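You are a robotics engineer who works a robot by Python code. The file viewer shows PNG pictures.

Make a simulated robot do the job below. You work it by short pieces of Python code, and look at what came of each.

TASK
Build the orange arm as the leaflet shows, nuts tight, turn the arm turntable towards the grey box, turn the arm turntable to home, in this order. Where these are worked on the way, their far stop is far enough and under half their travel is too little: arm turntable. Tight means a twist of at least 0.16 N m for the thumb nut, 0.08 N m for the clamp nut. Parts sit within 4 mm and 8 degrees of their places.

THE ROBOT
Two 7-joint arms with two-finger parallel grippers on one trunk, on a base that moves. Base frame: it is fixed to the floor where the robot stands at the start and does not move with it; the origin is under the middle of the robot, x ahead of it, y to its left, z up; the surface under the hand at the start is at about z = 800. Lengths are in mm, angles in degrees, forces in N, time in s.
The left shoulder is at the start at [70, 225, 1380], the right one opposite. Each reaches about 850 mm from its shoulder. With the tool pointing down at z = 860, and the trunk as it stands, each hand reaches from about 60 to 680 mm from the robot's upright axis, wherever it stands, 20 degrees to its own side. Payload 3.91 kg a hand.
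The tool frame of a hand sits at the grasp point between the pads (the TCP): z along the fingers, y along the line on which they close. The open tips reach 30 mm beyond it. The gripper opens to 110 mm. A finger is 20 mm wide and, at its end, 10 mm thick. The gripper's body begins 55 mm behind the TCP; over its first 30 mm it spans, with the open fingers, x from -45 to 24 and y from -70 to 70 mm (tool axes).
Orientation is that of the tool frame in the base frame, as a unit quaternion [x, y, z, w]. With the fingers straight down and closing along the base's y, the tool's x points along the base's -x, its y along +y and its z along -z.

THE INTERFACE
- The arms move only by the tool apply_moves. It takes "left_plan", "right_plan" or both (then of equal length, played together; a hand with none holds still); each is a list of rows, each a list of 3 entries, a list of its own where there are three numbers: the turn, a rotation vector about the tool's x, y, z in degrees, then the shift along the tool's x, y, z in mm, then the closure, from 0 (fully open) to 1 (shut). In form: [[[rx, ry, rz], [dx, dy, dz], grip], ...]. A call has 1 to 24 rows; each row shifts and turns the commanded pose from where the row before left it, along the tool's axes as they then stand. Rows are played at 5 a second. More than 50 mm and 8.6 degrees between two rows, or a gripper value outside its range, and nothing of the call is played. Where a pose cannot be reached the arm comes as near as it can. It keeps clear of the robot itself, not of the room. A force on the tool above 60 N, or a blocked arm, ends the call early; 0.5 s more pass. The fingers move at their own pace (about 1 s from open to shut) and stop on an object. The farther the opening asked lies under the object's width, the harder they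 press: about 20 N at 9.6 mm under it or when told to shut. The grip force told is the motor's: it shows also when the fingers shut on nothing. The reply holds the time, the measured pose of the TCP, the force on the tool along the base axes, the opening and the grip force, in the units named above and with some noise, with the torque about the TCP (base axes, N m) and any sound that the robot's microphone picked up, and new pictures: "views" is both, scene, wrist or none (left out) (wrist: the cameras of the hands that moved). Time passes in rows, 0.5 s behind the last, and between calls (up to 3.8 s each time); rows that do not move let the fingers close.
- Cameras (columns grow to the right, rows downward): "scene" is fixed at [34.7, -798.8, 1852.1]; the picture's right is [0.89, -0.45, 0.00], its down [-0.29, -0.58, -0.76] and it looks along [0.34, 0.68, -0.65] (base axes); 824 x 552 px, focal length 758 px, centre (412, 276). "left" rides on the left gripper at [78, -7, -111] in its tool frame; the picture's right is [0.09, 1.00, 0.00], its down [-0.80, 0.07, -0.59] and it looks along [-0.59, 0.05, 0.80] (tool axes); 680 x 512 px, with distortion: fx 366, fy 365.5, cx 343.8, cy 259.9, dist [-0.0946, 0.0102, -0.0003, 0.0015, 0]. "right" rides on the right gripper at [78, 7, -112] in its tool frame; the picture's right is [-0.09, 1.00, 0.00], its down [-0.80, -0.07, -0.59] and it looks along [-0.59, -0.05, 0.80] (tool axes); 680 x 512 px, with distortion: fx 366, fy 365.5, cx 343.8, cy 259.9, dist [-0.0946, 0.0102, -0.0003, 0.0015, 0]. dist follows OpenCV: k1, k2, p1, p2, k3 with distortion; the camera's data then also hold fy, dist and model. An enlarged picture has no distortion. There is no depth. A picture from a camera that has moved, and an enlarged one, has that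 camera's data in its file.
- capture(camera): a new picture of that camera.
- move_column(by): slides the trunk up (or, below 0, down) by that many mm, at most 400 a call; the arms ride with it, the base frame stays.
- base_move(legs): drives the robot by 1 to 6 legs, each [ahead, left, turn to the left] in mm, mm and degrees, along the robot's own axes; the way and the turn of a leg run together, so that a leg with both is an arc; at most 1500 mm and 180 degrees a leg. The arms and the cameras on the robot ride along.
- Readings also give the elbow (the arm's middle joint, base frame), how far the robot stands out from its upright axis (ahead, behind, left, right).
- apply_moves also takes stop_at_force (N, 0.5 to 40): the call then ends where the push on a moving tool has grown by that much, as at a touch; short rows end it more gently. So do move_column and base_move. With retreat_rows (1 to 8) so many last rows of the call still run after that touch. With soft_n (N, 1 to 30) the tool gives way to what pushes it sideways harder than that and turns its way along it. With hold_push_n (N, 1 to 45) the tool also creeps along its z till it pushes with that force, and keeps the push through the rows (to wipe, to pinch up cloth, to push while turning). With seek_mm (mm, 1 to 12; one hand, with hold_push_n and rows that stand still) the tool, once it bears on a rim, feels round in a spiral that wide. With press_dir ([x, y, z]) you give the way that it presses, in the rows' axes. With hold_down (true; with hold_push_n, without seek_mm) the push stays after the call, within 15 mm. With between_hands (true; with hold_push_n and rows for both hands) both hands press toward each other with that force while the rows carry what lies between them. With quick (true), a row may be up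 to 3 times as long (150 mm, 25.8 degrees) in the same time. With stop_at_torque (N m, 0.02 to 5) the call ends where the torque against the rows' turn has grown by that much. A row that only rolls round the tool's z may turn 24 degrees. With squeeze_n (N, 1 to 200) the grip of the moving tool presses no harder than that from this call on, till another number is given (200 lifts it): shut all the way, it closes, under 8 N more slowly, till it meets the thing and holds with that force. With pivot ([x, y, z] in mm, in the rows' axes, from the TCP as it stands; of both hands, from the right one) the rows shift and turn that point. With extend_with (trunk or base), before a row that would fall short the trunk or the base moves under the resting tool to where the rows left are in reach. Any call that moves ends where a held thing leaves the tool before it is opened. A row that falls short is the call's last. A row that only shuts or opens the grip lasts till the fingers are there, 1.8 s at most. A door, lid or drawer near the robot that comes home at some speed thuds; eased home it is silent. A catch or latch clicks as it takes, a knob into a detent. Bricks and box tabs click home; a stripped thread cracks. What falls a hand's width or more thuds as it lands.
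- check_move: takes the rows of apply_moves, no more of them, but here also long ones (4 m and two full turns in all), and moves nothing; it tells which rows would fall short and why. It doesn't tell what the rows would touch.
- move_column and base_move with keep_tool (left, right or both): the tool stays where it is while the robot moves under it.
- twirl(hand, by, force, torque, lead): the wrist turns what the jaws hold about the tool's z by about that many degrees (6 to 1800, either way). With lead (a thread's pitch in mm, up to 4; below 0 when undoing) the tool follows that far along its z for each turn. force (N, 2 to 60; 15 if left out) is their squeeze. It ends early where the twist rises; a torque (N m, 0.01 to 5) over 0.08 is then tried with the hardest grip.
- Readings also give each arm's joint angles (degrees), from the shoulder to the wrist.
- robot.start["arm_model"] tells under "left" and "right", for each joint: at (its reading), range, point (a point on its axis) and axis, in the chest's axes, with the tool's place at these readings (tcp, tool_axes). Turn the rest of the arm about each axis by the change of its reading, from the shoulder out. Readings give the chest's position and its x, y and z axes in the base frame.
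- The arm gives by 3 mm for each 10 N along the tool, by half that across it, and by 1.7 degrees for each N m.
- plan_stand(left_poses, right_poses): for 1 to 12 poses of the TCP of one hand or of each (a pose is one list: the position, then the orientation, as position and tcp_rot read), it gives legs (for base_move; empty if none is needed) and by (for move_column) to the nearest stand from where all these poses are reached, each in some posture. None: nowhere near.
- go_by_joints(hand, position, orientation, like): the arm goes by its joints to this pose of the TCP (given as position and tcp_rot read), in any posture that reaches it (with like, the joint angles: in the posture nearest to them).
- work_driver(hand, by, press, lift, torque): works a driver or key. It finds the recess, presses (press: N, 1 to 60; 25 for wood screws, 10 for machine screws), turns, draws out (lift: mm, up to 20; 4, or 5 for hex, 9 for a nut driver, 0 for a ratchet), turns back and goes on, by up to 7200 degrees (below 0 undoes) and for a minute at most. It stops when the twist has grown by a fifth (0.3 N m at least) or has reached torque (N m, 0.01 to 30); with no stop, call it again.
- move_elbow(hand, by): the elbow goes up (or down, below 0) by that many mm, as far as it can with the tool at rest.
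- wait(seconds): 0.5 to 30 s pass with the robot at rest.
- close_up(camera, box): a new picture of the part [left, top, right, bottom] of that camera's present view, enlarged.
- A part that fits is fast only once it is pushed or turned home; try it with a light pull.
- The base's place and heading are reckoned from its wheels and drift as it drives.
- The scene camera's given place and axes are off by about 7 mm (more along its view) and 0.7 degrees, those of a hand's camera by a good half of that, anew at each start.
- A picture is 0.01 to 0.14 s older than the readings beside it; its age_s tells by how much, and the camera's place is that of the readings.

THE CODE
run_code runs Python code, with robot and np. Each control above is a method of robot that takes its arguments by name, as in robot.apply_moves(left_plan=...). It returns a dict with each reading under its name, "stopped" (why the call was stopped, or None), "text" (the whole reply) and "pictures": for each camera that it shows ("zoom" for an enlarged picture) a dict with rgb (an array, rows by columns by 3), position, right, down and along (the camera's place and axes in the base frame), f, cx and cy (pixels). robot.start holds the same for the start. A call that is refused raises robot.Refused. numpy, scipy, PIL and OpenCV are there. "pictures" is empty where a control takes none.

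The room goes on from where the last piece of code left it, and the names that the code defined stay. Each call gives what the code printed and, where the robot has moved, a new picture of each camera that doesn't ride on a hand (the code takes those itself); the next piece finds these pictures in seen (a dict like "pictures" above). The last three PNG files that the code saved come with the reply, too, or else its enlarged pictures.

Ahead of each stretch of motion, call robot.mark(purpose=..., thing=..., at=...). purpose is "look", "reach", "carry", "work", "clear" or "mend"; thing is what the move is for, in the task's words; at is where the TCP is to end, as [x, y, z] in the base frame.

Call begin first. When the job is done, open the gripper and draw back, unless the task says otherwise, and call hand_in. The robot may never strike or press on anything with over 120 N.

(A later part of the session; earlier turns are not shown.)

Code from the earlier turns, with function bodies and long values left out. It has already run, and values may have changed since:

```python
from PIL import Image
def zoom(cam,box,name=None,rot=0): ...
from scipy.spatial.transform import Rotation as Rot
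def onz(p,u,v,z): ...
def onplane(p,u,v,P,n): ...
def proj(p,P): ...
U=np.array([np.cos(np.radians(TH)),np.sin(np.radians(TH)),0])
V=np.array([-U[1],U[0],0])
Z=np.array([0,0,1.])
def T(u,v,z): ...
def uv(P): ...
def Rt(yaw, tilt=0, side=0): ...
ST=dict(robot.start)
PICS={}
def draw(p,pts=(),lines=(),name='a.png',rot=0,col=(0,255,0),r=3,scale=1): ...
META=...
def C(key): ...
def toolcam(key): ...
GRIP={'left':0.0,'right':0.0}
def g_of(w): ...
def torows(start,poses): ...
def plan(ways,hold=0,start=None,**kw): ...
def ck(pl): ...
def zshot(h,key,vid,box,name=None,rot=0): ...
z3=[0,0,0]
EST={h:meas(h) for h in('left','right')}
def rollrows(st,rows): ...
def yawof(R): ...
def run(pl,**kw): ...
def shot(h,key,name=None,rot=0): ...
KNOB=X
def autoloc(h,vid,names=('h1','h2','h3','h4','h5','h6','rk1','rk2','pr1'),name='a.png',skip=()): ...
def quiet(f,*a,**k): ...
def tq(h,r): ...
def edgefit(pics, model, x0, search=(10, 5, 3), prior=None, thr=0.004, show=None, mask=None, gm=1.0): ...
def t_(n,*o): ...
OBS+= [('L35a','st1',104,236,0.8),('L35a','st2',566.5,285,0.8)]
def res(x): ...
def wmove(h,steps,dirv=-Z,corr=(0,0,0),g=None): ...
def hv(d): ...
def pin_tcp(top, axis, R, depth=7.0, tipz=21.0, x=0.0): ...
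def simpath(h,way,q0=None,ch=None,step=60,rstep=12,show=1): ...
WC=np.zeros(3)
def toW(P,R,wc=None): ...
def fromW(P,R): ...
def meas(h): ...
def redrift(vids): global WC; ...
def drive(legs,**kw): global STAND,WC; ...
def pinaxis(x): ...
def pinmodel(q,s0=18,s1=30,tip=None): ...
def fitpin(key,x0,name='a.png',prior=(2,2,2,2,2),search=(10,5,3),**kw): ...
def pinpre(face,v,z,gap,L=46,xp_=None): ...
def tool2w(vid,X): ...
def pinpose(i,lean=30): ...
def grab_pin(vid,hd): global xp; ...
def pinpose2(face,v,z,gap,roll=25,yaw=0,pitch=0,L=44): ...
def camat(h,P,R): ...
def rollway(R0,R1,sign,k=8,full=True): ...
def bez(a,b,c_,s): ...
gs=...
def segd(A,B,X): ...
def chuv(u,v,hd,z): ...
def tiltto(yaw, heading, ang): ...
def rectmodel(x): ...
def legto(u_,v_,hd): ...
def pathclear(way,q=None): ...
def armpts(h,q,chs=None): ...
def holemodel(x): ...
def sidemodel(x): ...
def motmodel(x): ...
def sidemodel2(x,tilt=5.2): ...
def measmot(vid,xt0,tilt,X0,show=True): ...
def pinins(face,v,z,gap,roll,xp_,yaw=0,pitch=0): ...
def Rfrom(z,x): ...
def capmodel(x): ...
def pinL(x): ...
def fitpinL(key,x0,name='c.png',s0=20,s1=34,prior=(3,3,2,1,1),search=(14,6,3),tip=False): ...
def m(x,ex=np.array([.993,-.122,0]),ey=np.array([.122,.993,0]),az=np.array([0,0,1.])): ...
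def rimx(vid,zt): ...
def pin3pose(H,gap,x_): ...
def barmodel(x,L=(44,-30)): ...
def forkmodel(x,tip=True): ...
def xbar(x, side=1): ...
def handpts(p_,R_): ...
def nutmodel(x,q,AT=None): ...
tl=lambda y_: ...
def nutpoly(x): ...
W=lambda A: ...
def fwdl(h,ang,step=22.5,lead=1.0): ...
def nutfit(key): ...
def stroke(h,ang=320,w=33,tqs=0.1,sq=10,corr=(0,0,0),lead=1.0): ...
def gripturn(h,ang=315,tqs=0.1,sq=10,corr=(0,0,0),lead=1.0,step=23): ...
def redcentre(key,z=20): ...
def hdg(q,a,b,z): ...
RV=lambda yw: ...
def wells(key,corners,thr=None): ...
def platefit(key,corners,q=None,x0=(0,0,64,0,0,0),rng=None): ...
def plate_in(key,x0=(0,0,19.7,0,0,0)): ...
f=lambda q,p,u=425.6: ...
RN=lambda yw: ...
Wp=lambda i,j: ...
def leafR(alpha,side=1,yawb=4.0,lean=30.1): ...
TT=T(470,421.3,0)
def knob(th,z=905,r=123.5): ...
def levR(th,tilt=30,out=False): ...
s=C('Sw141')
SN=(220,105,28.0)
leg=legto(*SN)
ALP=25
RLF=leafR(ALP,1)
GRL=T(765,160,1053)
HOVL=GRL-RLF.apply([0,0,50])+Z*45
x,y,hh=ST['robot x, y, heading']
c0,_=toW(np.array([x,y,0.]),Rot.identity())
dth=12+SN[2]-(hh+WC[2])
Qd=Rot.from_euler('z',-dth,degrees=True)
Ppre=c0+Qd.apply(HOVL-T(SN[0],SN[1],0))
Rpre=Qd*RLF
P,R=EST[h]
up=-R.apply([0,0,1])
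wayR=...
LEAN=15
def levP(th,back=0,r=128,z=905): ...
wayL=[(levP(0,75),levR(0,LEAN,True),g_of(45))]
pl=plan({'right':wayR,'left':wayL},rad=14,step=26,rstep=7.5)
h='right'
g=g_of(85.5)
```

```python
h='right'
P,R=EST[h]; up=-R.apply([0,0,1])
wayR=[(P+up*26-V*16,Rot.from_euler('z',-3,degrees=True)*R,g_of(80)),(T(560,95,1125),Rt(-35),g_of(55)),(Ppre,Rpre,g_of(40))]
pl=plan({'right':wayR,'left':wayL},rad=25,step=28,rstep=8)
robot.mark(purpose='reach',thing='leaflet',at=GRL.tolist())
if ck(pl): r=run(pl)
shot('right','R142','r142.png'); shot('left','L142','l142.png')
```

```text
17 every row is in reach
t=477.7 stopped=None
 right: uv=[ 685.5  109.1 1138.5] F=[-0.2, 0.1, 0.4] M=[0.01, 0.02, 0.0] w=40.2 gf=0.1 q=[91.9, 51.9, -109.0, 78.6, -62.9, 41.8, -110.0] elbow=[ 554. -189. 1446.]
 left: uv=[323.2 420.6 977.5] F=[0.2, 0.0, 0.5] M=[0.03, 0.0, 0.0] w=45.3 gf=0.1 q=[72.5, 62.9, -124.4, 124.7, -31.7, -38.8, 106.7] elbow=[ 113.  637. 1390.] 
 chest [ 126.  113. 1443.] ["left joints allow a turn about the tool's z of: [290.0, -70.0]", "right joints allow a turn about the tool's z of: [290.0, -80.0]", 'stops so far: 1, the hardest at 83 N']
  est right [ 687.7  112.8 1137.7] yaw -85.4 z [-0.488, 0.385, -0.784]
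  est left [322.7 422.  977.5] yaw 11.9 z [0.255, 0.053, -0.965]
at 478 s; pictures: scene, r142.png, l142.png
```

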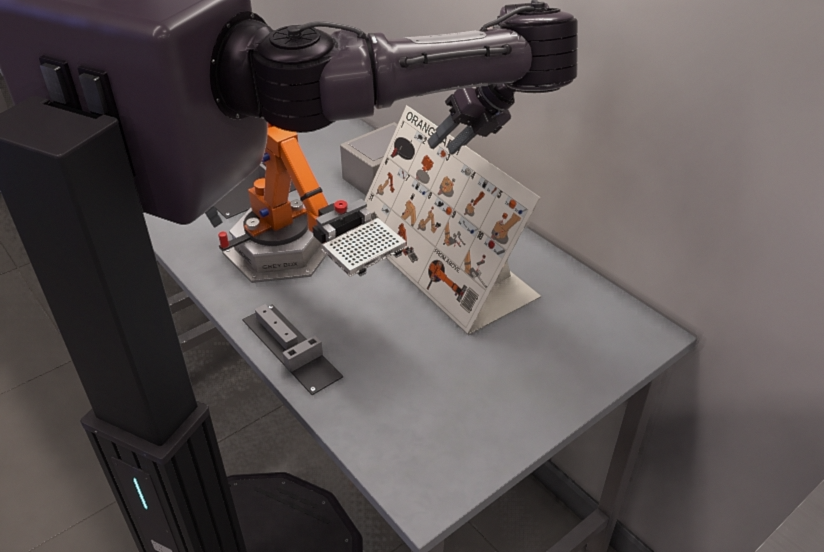

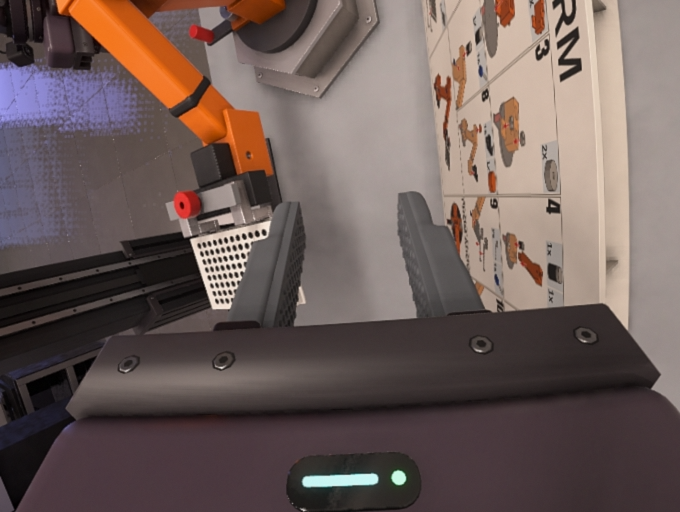

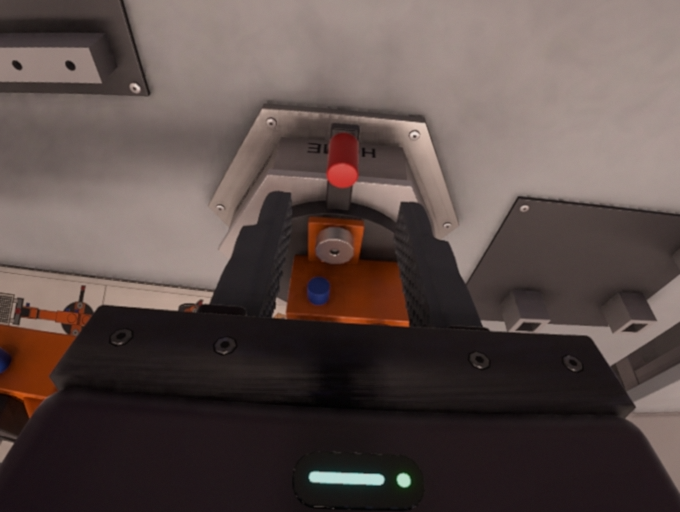

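```python
zshot('right','R142a','R142',[480,0,680,150],'a.png'); zshot('right','R142b','R142',[480,150,680,300],'b.png')
zshot('scene','Sl142','S',[395,95,545,205],'c.png')
```

```text
at 478 s; pictures: a.png, b.png, c.png
```

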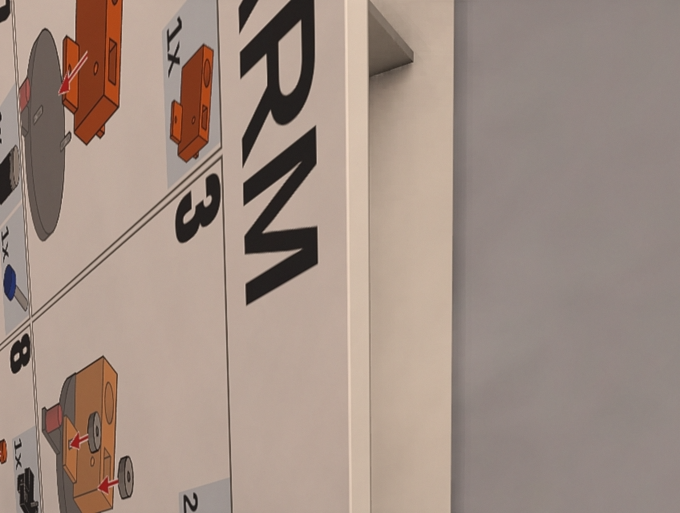

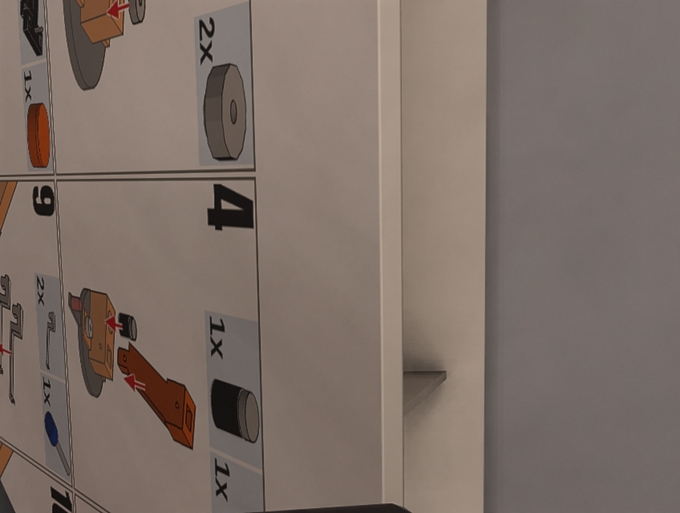

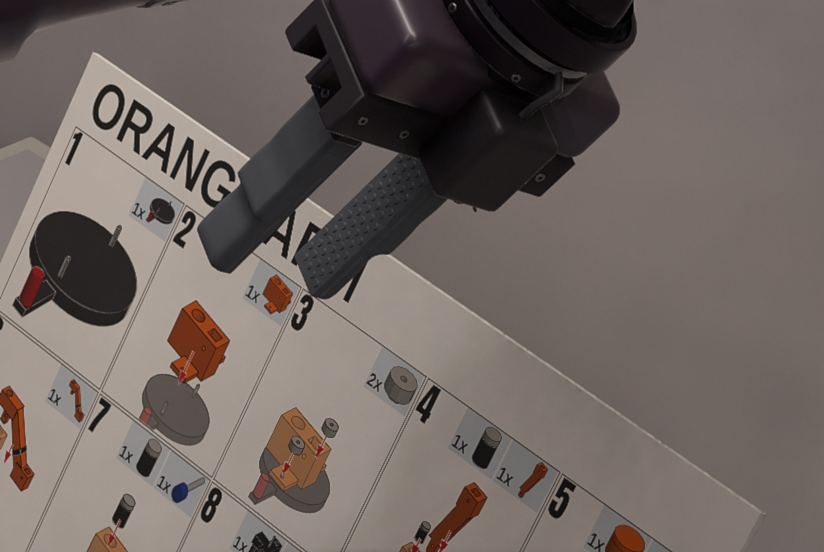

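```python
a,b,s=C('R142a'),C('R142b'),C('Sl142')
Ls=[t_('cell3/4 top',(b,255,174),(s,428,377)),t_('cell 2/3 top',(a,222,151),(s,306,288)),t_('cross 2/3/7/8',(a,31,318),(s,209,480)),t_('nut icon hole',(b,234,112),(s,404,375)),t_('M foot',(a,247,304),(s,346,302)),t_('3 3/4 low',(b,55,177),(s,338,561))]
A=np.array(Ls[:5]); cA=A.mean(0); nb=np.linalg.svd(A-cA)[2][2]; nb*=np.sign(nb[2]); print('normal',nb@U,nb@V,nb[2],'lean',np.degrees(np.arcsin(nb[2])),'yaw',np.degrees(np.arctan2(nb@V,-nb@U)))
nb0=-leafR(0).apply([0,1,0]); print(nb0@U,nb0@V,nb0[2])
for nm,q,p in[('scene TL',s,(94,54)),('scene TR',s,(761,515)),('wrist front a',a,(346,10)),('wrist front b',b,(383,490))]:
    print(nm,uv(onplane(q,*p,cA,nb)).round(1))
E1=onplane(a,346,10,cA,nb); E2=onplane(b,383,490,cA,nb); eb=(E1-E2)/np.linalg.norm(E1-E2); db=np.cross(nb,eb); db*=-np.sign(db[2])
print('thickness',(onplane(a,369,10,E1,db)-E1)@nb,(onplane(b,404,490,E1,db)-E1)@nb, 'edge dir',eb@U,eb@V,eb[2])
print('struts',uv(onz(a,413,58,804)).round(0),uv(onz(b,446,374,804)).round(0),'foot rear',uv(onz(a,454,10,804)).round(0),uv(onz(b,484,500,804)).round(0))
```

```text
cell3/4 top [ 754.2  117.6 1038.8] [0.4, 0.4]
cell 2/3 top [ 760.5  197.4 1038.8] [0.2, 0.2]
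cross 2/3/7/8 [716.4 202.2 961.9] [0.9, 0.9]
nut icon hole [ 752.   128.4 1035.2] [0.6, 0.6]
M foot [ 760.9  172.3 1043.8] [1.0, 1.0]
3 3/4 low [712.3 120.4 968.7] [0.4, 0.4]
normal -0.8637549364022741 0.07174609303715444 0.49877841570642134 lean 29.91921348938804 yaw 4.748260312083171
-0.8630439551915551 0.06034991235366348 0.5015107371594574
scene TL [ 788.6  367.4 1063.3]
scene TR [ 755.   -54.4 1065.9]
wrist front a [ 776.   200.1 1065.5]
wrist front b [ 766.3   71.  1067.3]
thickness -3.0044655611295172 -2.9212530817740077 edge dir 0.07460350294666371 0.9971116809200672 -0.014234223577191845
struts [814. 278. 804.] [796.  28. 804.] foot rear [825. 287. 804.] [803. -16. 804.]
at 478 s; pictures: none, as the robot has not moved
```

```python
TOPM=T(771.8,156.5,1065.6); RLF=leafR(ALP,1,4.6,30.0)
GRL=TOPM-nb*1.5+db*12-eb*3.5
print(uv(GRL))
robot.mark(purpose='reach',thing='leaflet',at=GRL.tolist())
r=drive([legto(*SN)],keep_tool='left')
autoloc('left','L143'); redrift(['L143'])
print(uv(EST['left'][0]),uv(EST['right'][0]))
shot('right','R143','r143.png')
```

```text
[ 766.85  153.2  1054.5 ]
t=480.8 stopped=None
 left: uv=[320.9 419.5 977.4] F=[-0.3, 0.4, 0.3] M=[0.01, 0.01, 0.02] w=45.3 gf=0.1 q=[67.7, 78.3, -131.8, 131.9, -16.1, -40.6, 83.1] elbow=[  96.  623. 1400.]
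 right: uv=[ 782.9  134.7 1137.7] F=[-0.7, 0.0, 0.3] M=[-0.02, -0.01, 0.04] w=40.2 gf=0.1 q=[91.8, 51.8, -109.0, 78.4, -62.9, 41.9, -110.1] elbow=[ 668. -172. 1446.] 
 chest [ 224.  103. 1444.] ['stops so far: 1, the hardest at 83 N']
[192.7, 141.4, 39.9] [217.89  98.25   0.  ]
view [-0.02 -0.43 -0.08 -3.36 -0.46 -1.09] res [-0.5 -0.5 -0.3 -0.3  1.1 -2.3 -4.6  7.8  0.4 -1.8  0.6 -1.3  2.1 -0.6]
drift [-0.99  1.39  0.25] cost 61.6 7 [[0.0, -0.14, -0.0, -0.02, -0.01, -0.33]]
[319.43 422.24 977.18] [ 782.44  138.34 1137.15]
at 481 s; pictures: scene, a.png, r143.png
```

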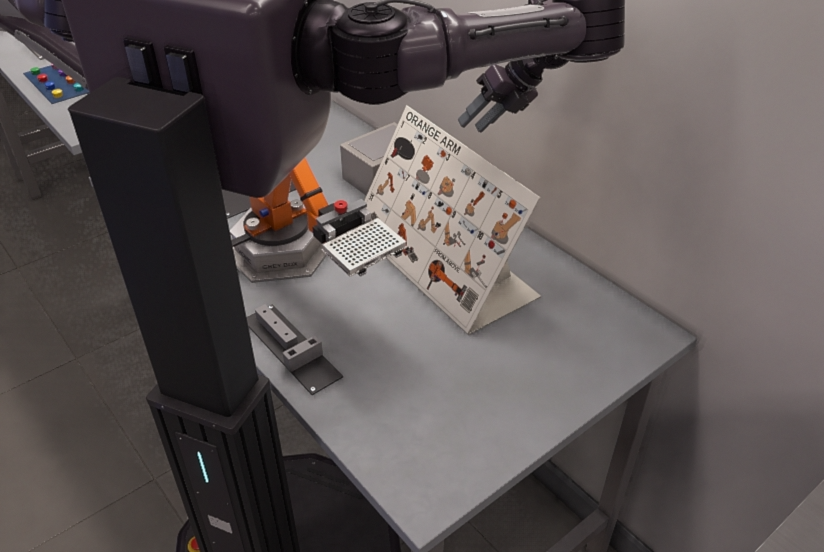

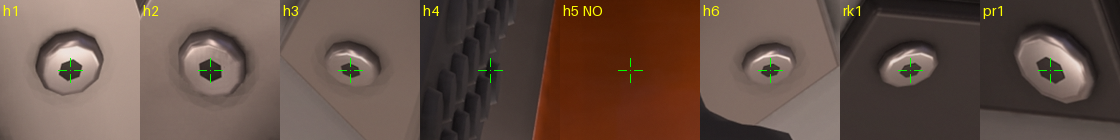

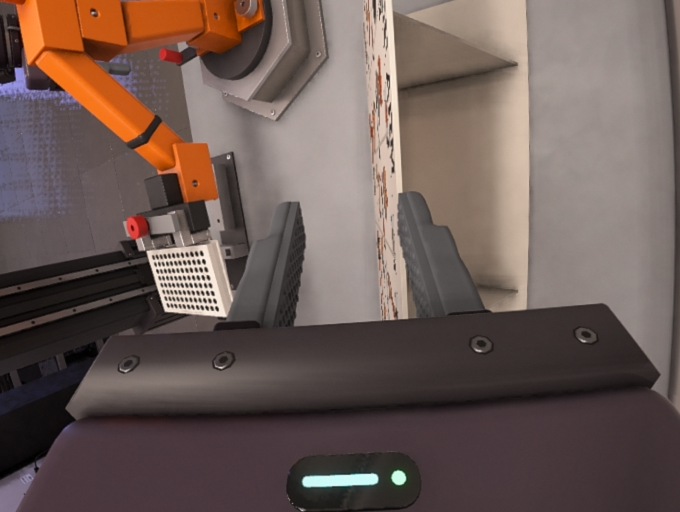

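```python
OBS[:]=[o for o in OBS if o[0]!='L143_h4']
redrift(['L143']); print(uv(EST['left'][0]),uv(EST['right'][0]))
shot('right','R143'); zshot('right','R143a','R143',[330,0,470,200],'a.png')
q=C('R143a')
ln=[np.array([TOPM+eb*t for t in np.linspace(-60,150,30)]),np.array([TOPM-nb*3+eb*t for t in np.linspace(-60,150,30)])]
draw(PICS['R143a'] if False else q,lines=ln,name='b.png')
```

```text
drift [-0.32  1.23  0.27] cost 3.5 6 [[0.03, -0.03, 0.0, 0.0, -0.0, -0.15]]
[319.91 421.99 977.18] [ 783.05  138.3  1137.15]
at 481 s; pictures: a.png, b.png
```

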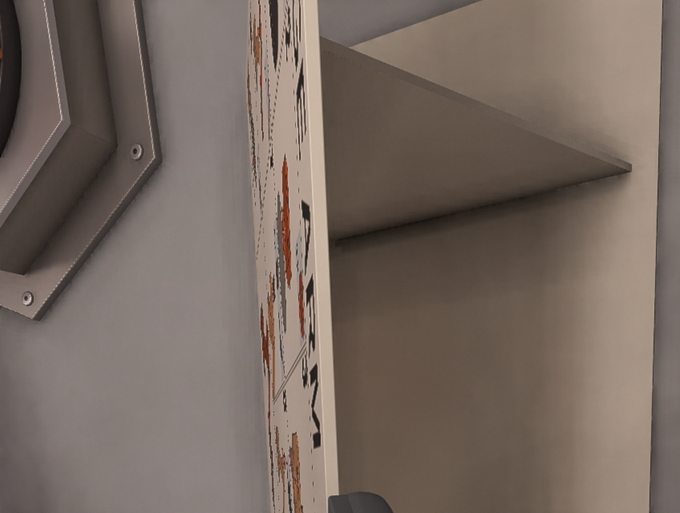

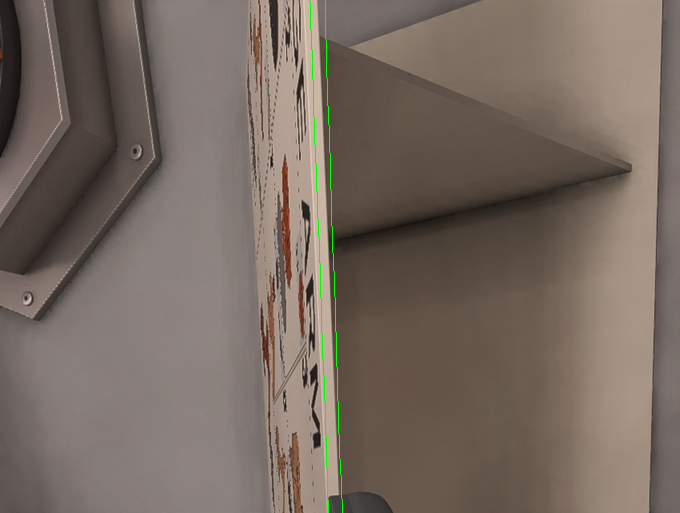

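```python
GRL=GRL+nb*1.0
shot('left','L143'); q=C('L143'); KN=T(346.5,422,900.4); u_,v_=proj(q,KN); print(u_,v_)
zshot('left','L143k','L143',[int(u_-60),int(v_-75),int(u_+60),int(v_+45)],'a.png'); q=C('L143k')
circ=lambda c,r,a0=0,a1=360,n=40:np.array([c+r*hv(a) for a in np.linspace(a0,a1,n)])
x,e,nn_=edgefit([q],lambda x:[circ(T(x[0],x[1],x[2]),x[3])],[346.5,422,900.4,8.7],prior=(5,5,.3,.5),search=(14,6,3),show='b.png'); print(x,e,nn_)
```

```text
343.30797703371206 181.0607091055892
[346.02 421.02 900.4    8.23] 0.56 43
at 481 s; pictures: a.png, b.png
```

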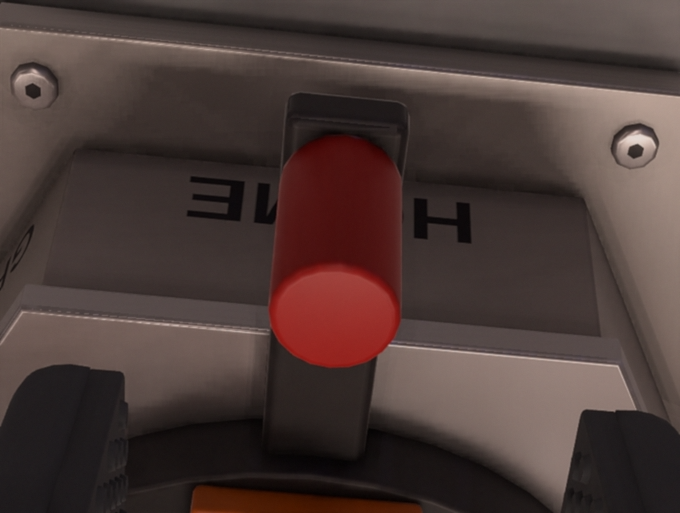

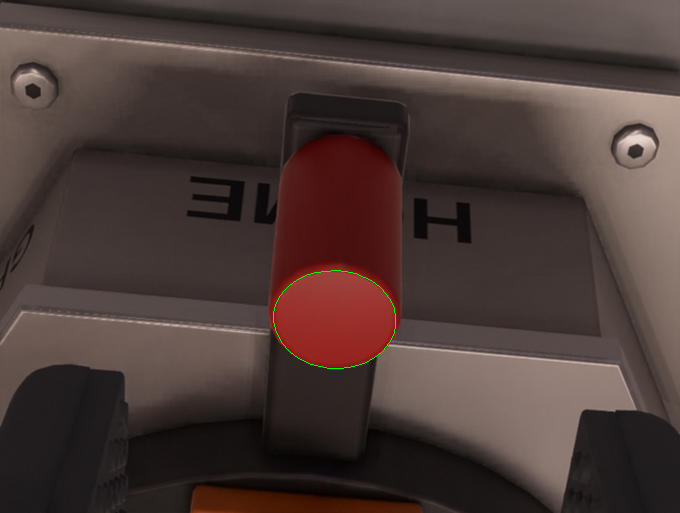

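```python
print('knob bottom',uv(onplane(q,343,136,T(346-8.8,0,0),U)))
def levP(th,back=0,r=128.6,z=906): return knob(th,z,r)-levR(th,LEAN,True).apply([0,0,back])
wayR=[(GRL-RLF.apply([0,0,58]),RLF,g_of(36)),(GRL,RLF,g_of(26))]
wayL=[(levP(0.1,45),levR(0.1,LEAN,True),g_of(42)),(levP(0.1),levR(0.1,LEAN,True),g_of(34))]
pl=plan({'right':wayR,'left':wayL},rad=12,step=17,rstep=6)
for i in range(len(pl['right_plan'])):
    p_,R_=rollrows(EST['right'],pl['right_plan'][:i+1]); tip=p_+R_.apply([0,0,30]); print(i,uv(p_).round(0),'tip: off plane',round((tip-TOPM)@nb+0.5,1),'below edge',round((tip-TOPM)@db,1))
if ck(pl): r=run(pl,stop_at_force=8) if False else run(pl)
shot('right','R144','r144.png'); shot('left','L144','l144.png'); zshot('scene','Sl144','S',[420,90,540,190],'c.png')
```

```text
knob bottom [337.2  420.5  870.36]
0 [ 785.  136. 1129.] tip: off plane 19.7 below edge -34.6
1 [ 788.  131. 1114.] tip: off plane 9.1 below edge -23.1
2 [ 788.  129. 1099.] tip: off plane 1.3 below edge -10.8
3 [ 783.  135. 1086.] tip: off plane -0.0 below edge 3.3
4 [ 776.  143. 1073.] tip: off plane 0.0 below edge 17.9
5 [ 769.  150. 1061.] tip: off plane 0.1 below edge 32.4
6 [ 766.  153. 1055.] tip: off plane 0.1 below edge 39.0
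7 every row is in reach
t=483.4 stopped=None
 right: uv=[ 765.4  150.  1056.6] F=[0.6, 0.4, -0.3] M=[0.0, 0.0, 0.02] w=25.4 gf=0.0 q=[81.4, 48.2, -108.6, 75.4, -53.4, 37.5, -108.4] elbow=[ 672. -154. 1402.]
 left: uv=[343.4 419.2 907.7] F=[-0.1, -0.4, -0.2] M=[-0.01, -0.03, -0.02] w=34.3 gf=0.0 q=[54.6, 65.5, -124.1, 117.6, -9.4, -38.9, 83.1] elbow=[ 145.  619. 1354.] 
 chest [ 225.  102. 1441.] ["left joints allow a turn about the tool's z of: [260.0, -90.0]", "right joints allow a turn about the tool's z of: [300.0, -80.0]", 'stops so far: 1, the hardest at 83 N']
  est right [ 766.1  153.2 1055.7] yaw -82.6 z [-0.505, 0.359, -0.785]
  est left [341.7 421.1 906.6] yaw 12.0 z [0.253, 0.055, -0.966]
at 483 s; pictures: scene, r144.png, l144.png, c.png
```

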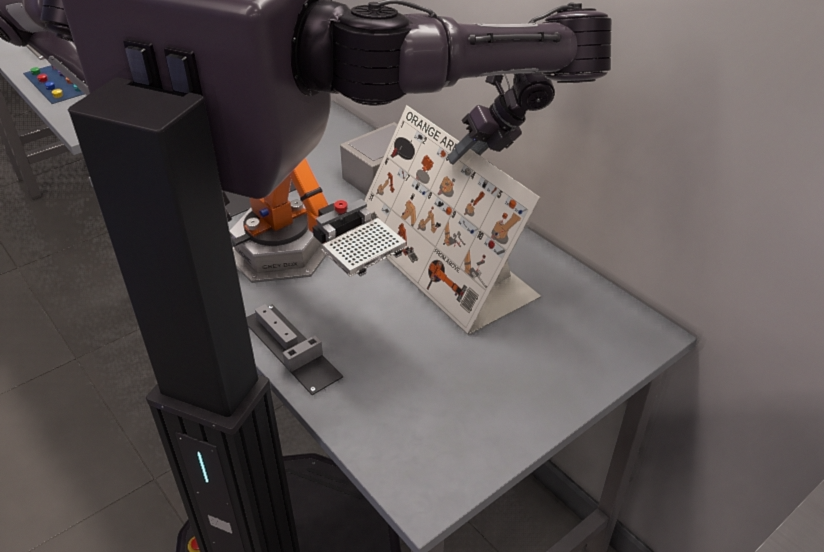

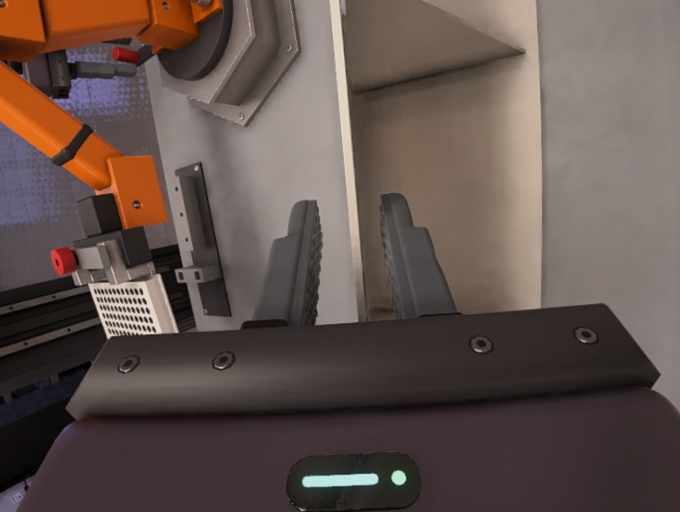

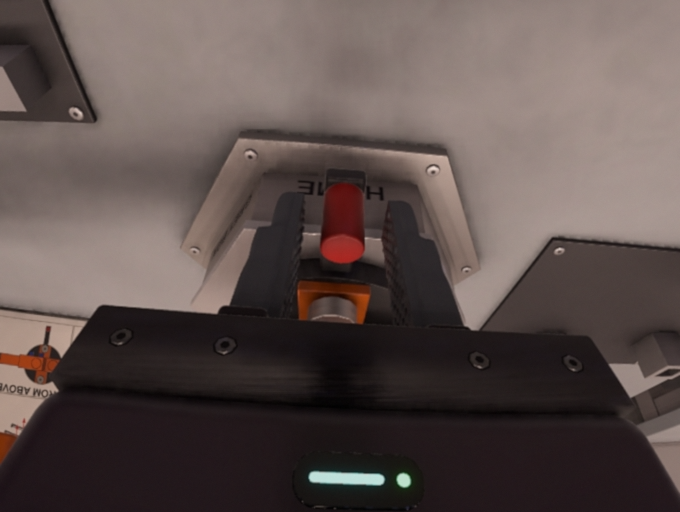

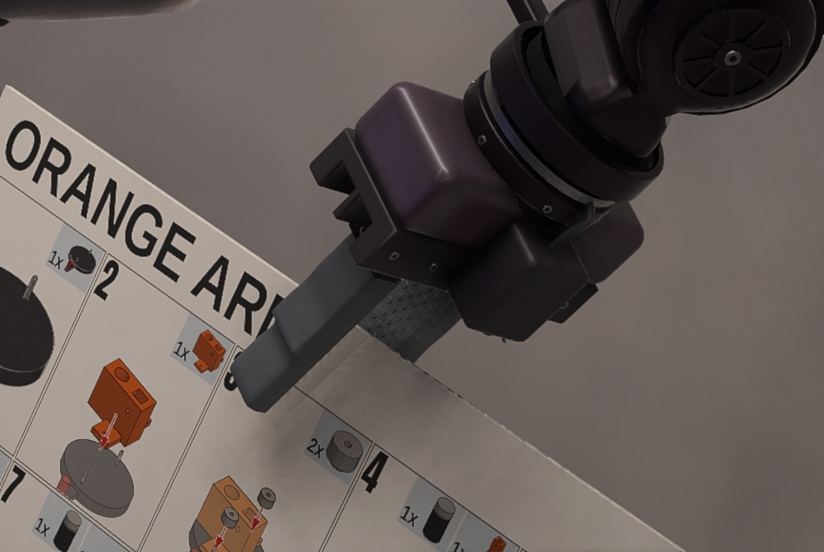

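```python
h='right'
PICS['Sl144w']=zoom('scene',[350,90,560,345]); META['Sl144w']=('scene',0,'S')
r=quiet(run,{'right_plan':[[z3,[0,0.5,0],1.0]]},squeeze_n=200); tq(h,r)
LEAF0=(EST[h][0].copy(),EST[h][1])
robot.mark(purpose='carry',thing='leaflet',at=(LEAF0[0]+U*22-V*265+Z*20).tolist())
r=run(wmove(h,[3,6,7,0,0],dirv=Z))
shot('right','R145','r145.png'); zshot('scene','Sl145w','S',[350,90,560,345],'c.png')
```

```text
484.5 yaw -82.6 F [-0.4, 0.2, -0.2] M [0.05, -0.18, -0.01] w 3.1 19.5 None
t=486.2 stopped=None
 right: uv=[ 766.5  148.7 1070.2] F=[-2.1, 1.0, -3.1] M=[0.0, -0.17, 0.01] w=2.6 gf=19.8 q=[83.0, 49.4, -108.1, 77.3, -54.8, 37.2, -107.8] elbow=[ 671. -159. 1412.] 
 chest [ 225.  103. 1441.] ["right joints allow a turn about the tool's z of: [290.0, -80.0]", 'stops so far: 1, the hardest at 83 N']
  est right [ 766.4  153.3 1071.1] yaw -82.6 z [-0.504, 0.358, -0.786]
at 486 s; pictures: scene, r145.png, c.png
```

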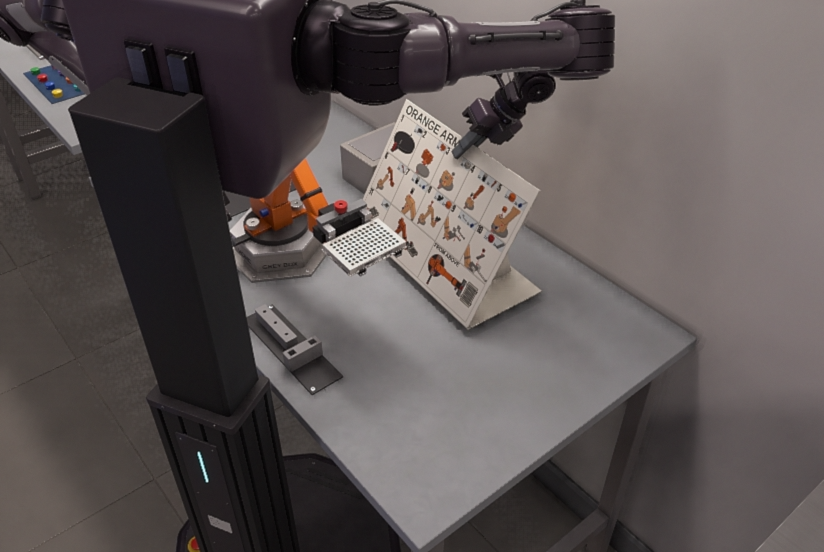

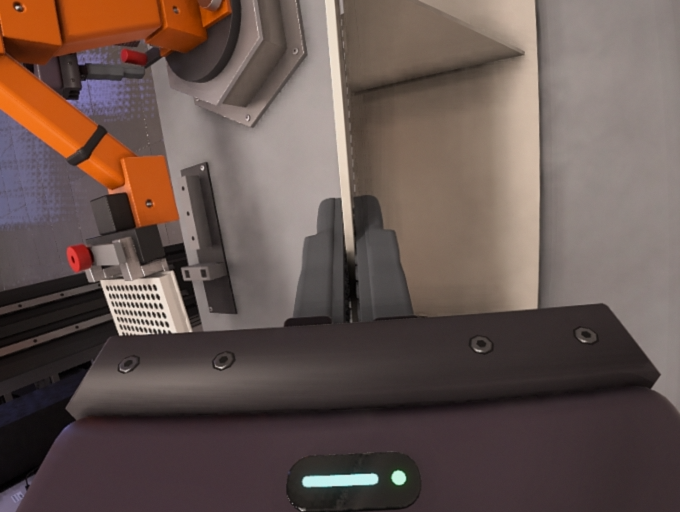

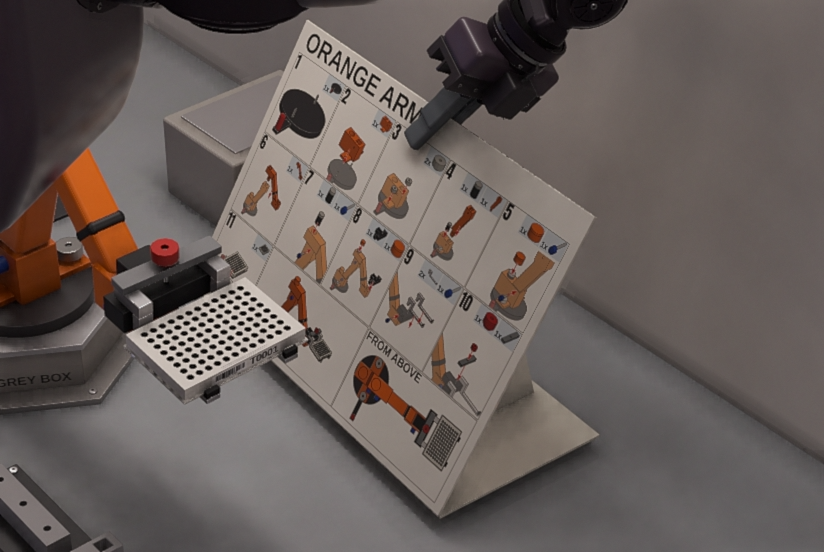

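```python
h='right'
P,R=EST[h]; AWAY=LEAF0[0]+U*22-V*270+Z*24
def smooth(h,Pt,Rt_=None,n=14,g=None):
    P,R=EST[h]; Rt_=Rt_ or R; w=(Rt_*R.inv()).as_rotvec(); g=GRIP[h] if g is None else g
    s=np.arange(1,n+1)/n; s=s*s*(3-2*s)
    return {h+'_plan':torows(EST[h],[(P+(Pt-P)*t,Rot.from_rotvec(w*t)*R,g) for t in s])}
pl=smooth(h,AWAY,n=15); pl['right_plan']+=[[z3,z3,1.0]]*2
if ck(pl): r=run(pl)
shot('right','R146','r146.png'); zshot('scene','Sl146w','S',[420,130,700,440],'c.png')
```

```text
17 every row is in reach
t=490.3 stopped=None
 right: uv=[ 786.2 -120.4 1079.7] F=[-1.2, -0.2, -2.8] M=[-0.01, -0.15, 0.0] w=2.6 gf=20.3 q=[94.1, 68.8, -127.9, 65.5, -72.5, 51.3, -148.0] elbow=[ 627. -249. 1440.] 
 chest [ 225.  101. 1442.] ["right joints allow a turn about the tool's z of: [320.0, -30.0]", 'stops so far: 1, the hardest at 83 N']
  est right [ 788.  -116.5 1079.6] yaw -82.6 z [-0.504, 0.358, -0.786]
at 490 s; pictures: scene, r146.png, c.png
```

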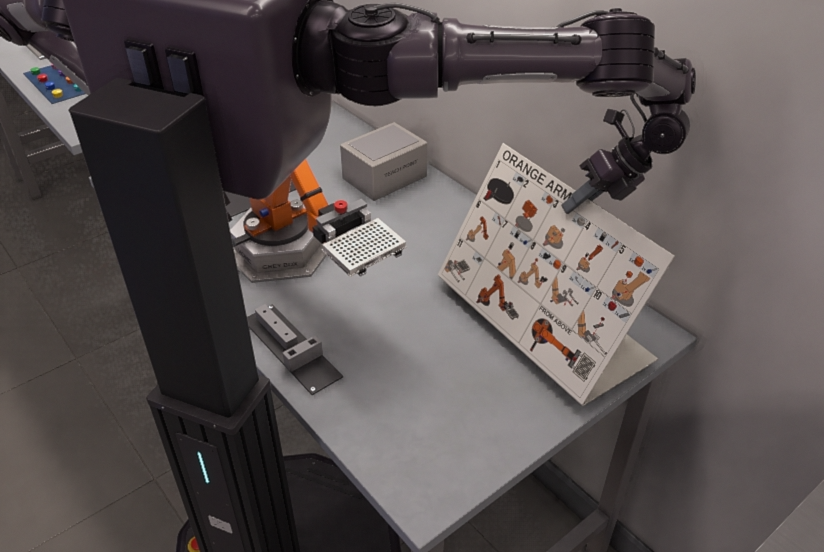

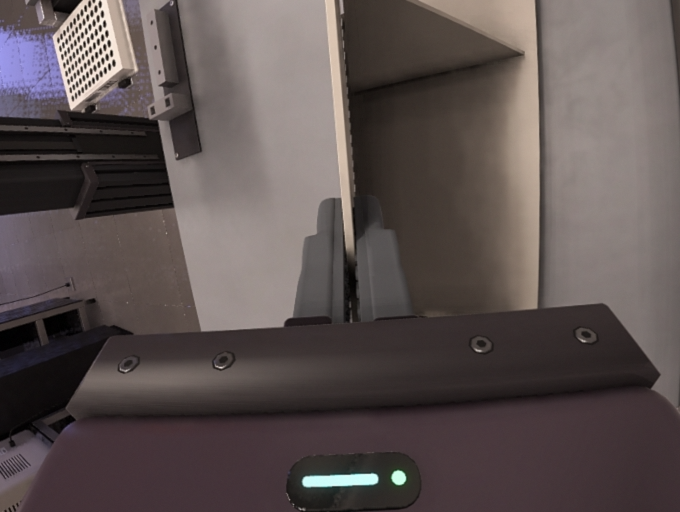

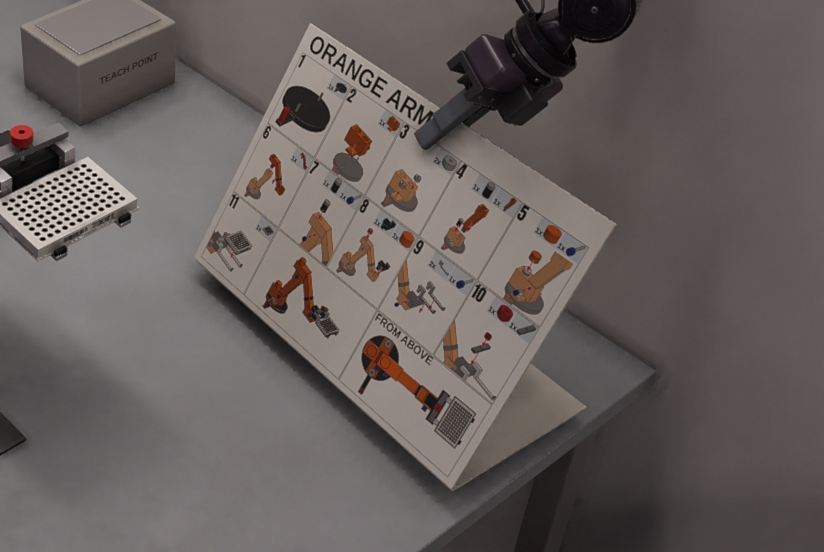

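```python
h='left'
def arcrows(h,d_angles,frac=1.0,g=1.0,start=None):
    # TCP rides on the knob's circle; the hand turns by frac of the lever's turn about the knob's axis
    P,R=start or EST[h]; K=KNOB.copy(); K[2]=P[2]; poses=[]
    for a in np.cumsum(d_angles):
        Q=Rot.from_euler('z',a,degrees=True); Qh=Rot.from_euler('z',a*frac,degrees=True); c=TT+Z*P[2]
        poses.append((c+Q.apply(K-c)+Qh.apply(P-K),Qh*R,g))
    return {h+'_plan':torows((P,R),poses)}
KNOB=T(346,421,0)
for frac in(1,0.7):
    t=robot.check_move(**arcrows(h,[5.5]*22,frac))['text']; print(frac,t[:400])
zshot('left','L146k','L146' if shot('left','L146') is not None else None,[283,160,403,280],'a.png')
q=toolcam('L146k'); Rl=EST['left'][1]; ax=Rl.inv().apply(Z); print(ax)
e1=np.cross(ax,[0,1,0]); e1/=np.linalg.norm(e1); e2=np.cross(ax,e1)
x0=Rl.inv().apply(T(346,421,900.4)-EST['left'][0]); print(x0)
x,e,nn_=edgefit([q],lambda x:[np.array([x0+x[0]*e1+x[1]*e2+x[2]*(np.cos(a)*e1+np.sin(a)*e2) for a in np.linspace(0,2*np.pi,40)])],[0,0,8.3],prior=(5,5,.5),search=(14,6,3),show='b.png'); print(x0+x[0]*e1+x[1]*e2,x[2],e)
```

```text
1 every row is in reach
0.7 every row is in reach
[-0.26  0.   -0.97]
[-2.26  0.21  7.19]
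[-1.94  0.52  7.1 ] 8.257718572849472 0.6
at 490 s; pictures: scene, a.png, b.png
```

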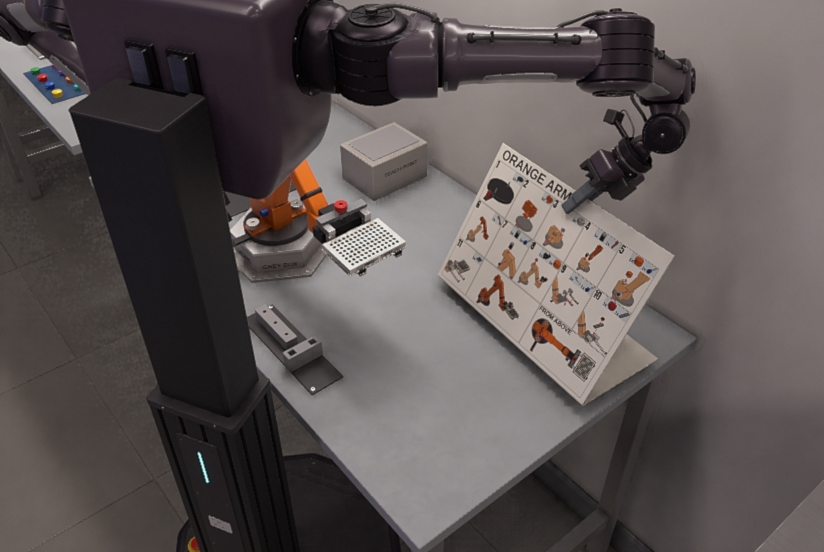

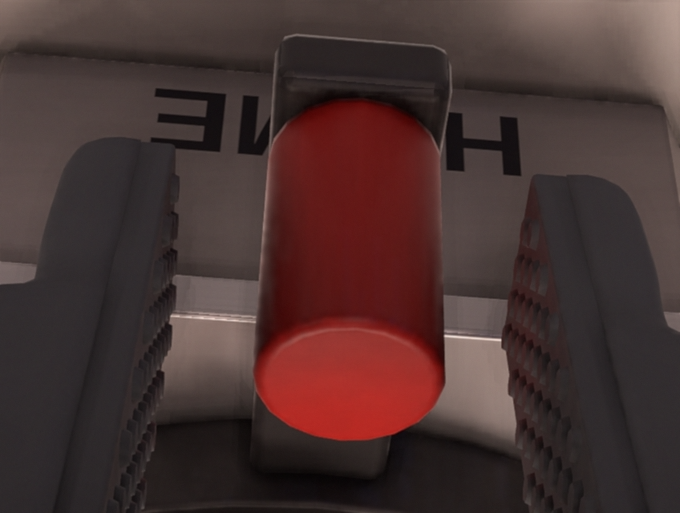

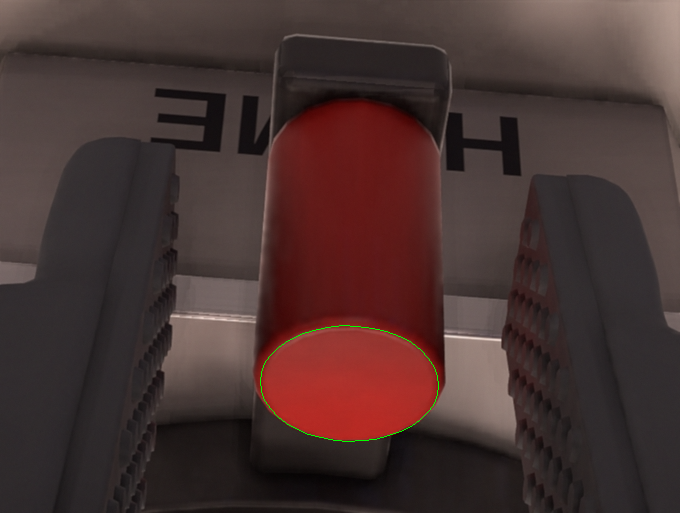

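```python
h='left'
robot.mark(purpose='work',thing='arm turntable',at=levP(90).tolist())
r=quiet(run,{'left_plan':[[z3,[0,0.3,0],1.0]]},squeeze_n=10); tq(h,r)
KT=EST[h][1].inv().apply(T(346,421,EST[h][0][2])-EST[h][0])
def theta():
    P,R=meas('left'); K=P+R.apply(KT); d=uv(K)-uv(TT); return (np.degrees(np.arctan2(d[1],d[0]))-180+180)%360-180, np.hypot(d[0],d[1])
print(theta())
r=run(arcrows(h,[0.7,1.5]+[2.2]*21),stop_at_force=14)
print(theta(), [l for l in r['text'].split('\n') if not l.startswith(('left','right','chest','robot','trunk','stands'))])
shot('left','L147','l147.png')
```

```text
491.9 yaw 12.0 F [0.9, 0.7, 1.7] M [0.01, -0.05, 0.0] w 17.9 10.1 None
(np.float64(0.0961107898686464), np.float64(123.57616240926941))
t=497.0 stopped=None
 left: uv=[385.1 323.8 905.4] F=[-2.2, 1.9, 0.7] M=[-0.02, -0.12, 0.09] w=17.9 gf=9.5 q=[25.4, 43.5, -87.6, 112.1, -39.8, -69.9, 144.6] elbow=[ 173.  549. 1238.] 
 chest [ 225.  100. 1444.] ["left joints allow a turn about the tool's z of: [360.0, -180.0]", 'stops so far: 1, the hardest at 83 N']
  est left [385.  326.2 906.3] yaw 60.4 z [0.126, 0.225, -0.966]
(np.float64(47.94793478054942), np.float64(123.49681741214123)) ['time_s: 497.0', 'stops so far: 1, the hardest at 83 N']
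at 497 s; pictures: scene, l147.png
```

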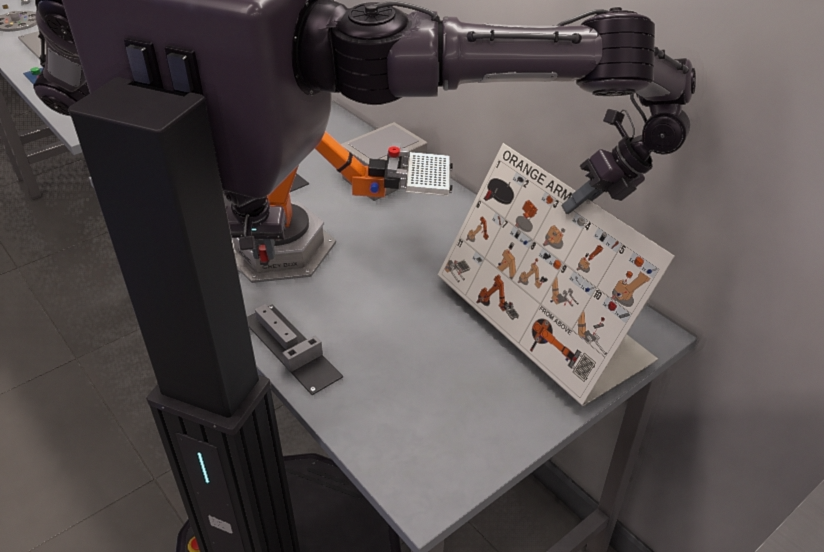

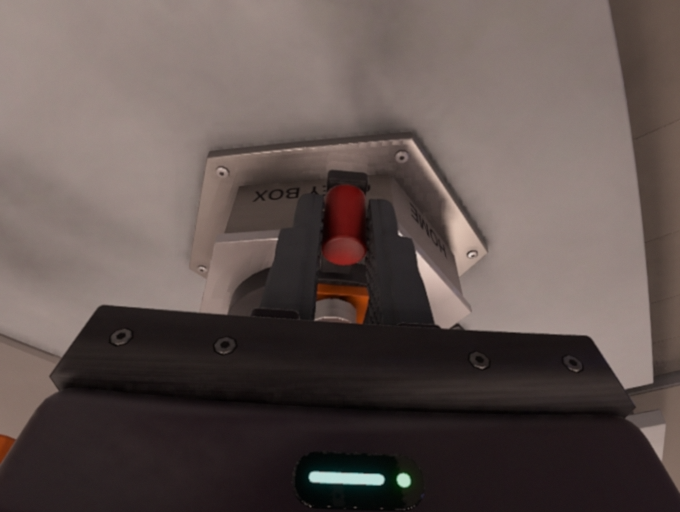

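```python
h='left'
P,R=EST[h]; KNOB=P+R.apply(KT)
pl=arcrows(h,[1.4]*24)
r=run(pl,stop_at_force=5)
if r['stopped']: EST[h]=meas(h)
print(theta(), [l for l in r['text'].split('\n') if not l.startswith(('left','right','chest','robot','trunk','stands'))])
shot('left','L148','l148.png')
```

```text
t=499.6 stopped=stopped in row 11 (left hand): the force on the tool changed by as much as was asked; the commanded pose now lies on the row's line, as far along as the tool got
 left: uv=[405.6 307.1 905.3] F=[-0.3, 1.0, -0.1] M=[-0.01, -0.09, 0.03] w=17.9 gf=10.1 q=[12.6, 35.8, -70.8, 107.7, -44.0, -77.9, 147.9] elbow=[ 158.  500. 1198.] 
 chest [ 225.  100. 1444.] ["left joints allow a turn about the tool's z of: [360.0, -170.0]", 'heard: click', 'stops so far: 1, the hardest at 83 N', "stopped in row 11 (left hand): the force on the tool changed by as much as was asked; the commanded pose now lies on the row's line, as far along as the tool got"]
  est left [405.3 309.8 905.8] yaw 72.8 z [0.076, 0.25, -0.965]
(np.float64(59.903436955671566), np.float64(125.13261667111787)) ['time_s: 499.6', 'heard: click', 'stops so far: 1, the hardest at 83 N', "stopped in row 11 (left hand): the force on the tool changed by as much as was asked; the commanded pose now lies on the row's line, as far along as the tool got"]
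at 500 s; pictures: scene, l148.png
```

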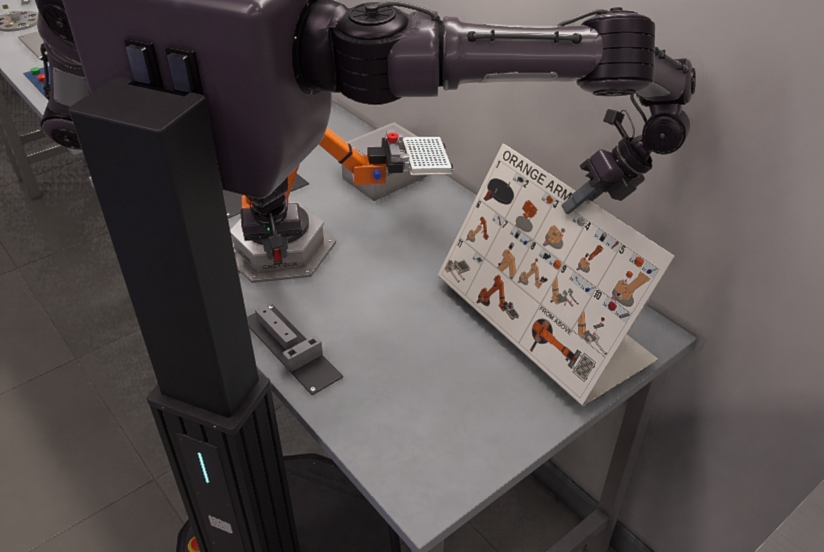

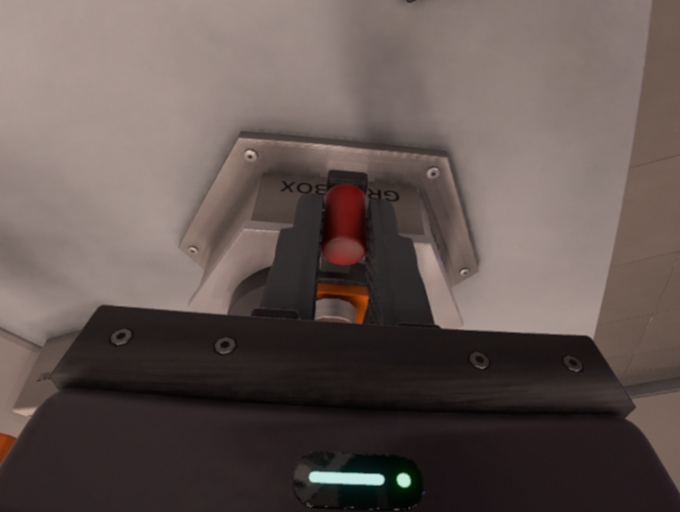

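```python
h='left'
P,R=EST[h]; KNOB=P+R.apply(KT)
zshot('left','L148k','L148',[223,100,463,280],'a.png')
r=run(arcrows(h,[0.35]*10),stop_at_force=12)
if r['stopped']: EST[h]=meas(h)
print(theta(), [l for l in r['text'].split('\n') if not l.startswith(('left','right','chest','robot','trunk','stands'))])
shot('left','L149'); zshot('left','L149k','L149',[223,100,463,280],'b.png')
```

```text
t=501.9 stopped=stopped in row 9 (left hand): the force on the tool changed by as much as was asked; the commanded pose now lies on the row's line, as far along as the tool got
 left: uv=[406.  307.2 905.2] F=[-4.0, 2.9, 0.1] M=[-0.01, -0.11, 0.05] w=18.2 gf=10.2 q=[10.0, 34.4, -67.3, 107.0, -44.9, -79.6, 148.0] elbow=[ 152.  494. 1193.] 
 chest [ 225.  100. 1444.] ["left joints allow a turn about the tool's z of: [360.0, -170.0]", 'stops so far: 1, the hardest at 83 N', "stopped in row 9 (left hand): the force on the tool changed by as much as was asked; the commanded pose now lies on the row's line, as far along as the tool got"]
  est left [406.  309.1 905.6] yaw 75.0 z [0.057, 0.255, -0.965]
(np.float64(60.28519654110255), np.float64(125.38195450136493)) ['time_s: 501.9', 'stops so far: 1, the hardest at 83 N', "stopped in row 9 (left hand): the force on the tool changed by as much as was asked; the commanded pose now lies on the row's line, as far along as the tool got"]
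at 502 s; pictures: scene, a.png, b.png
```

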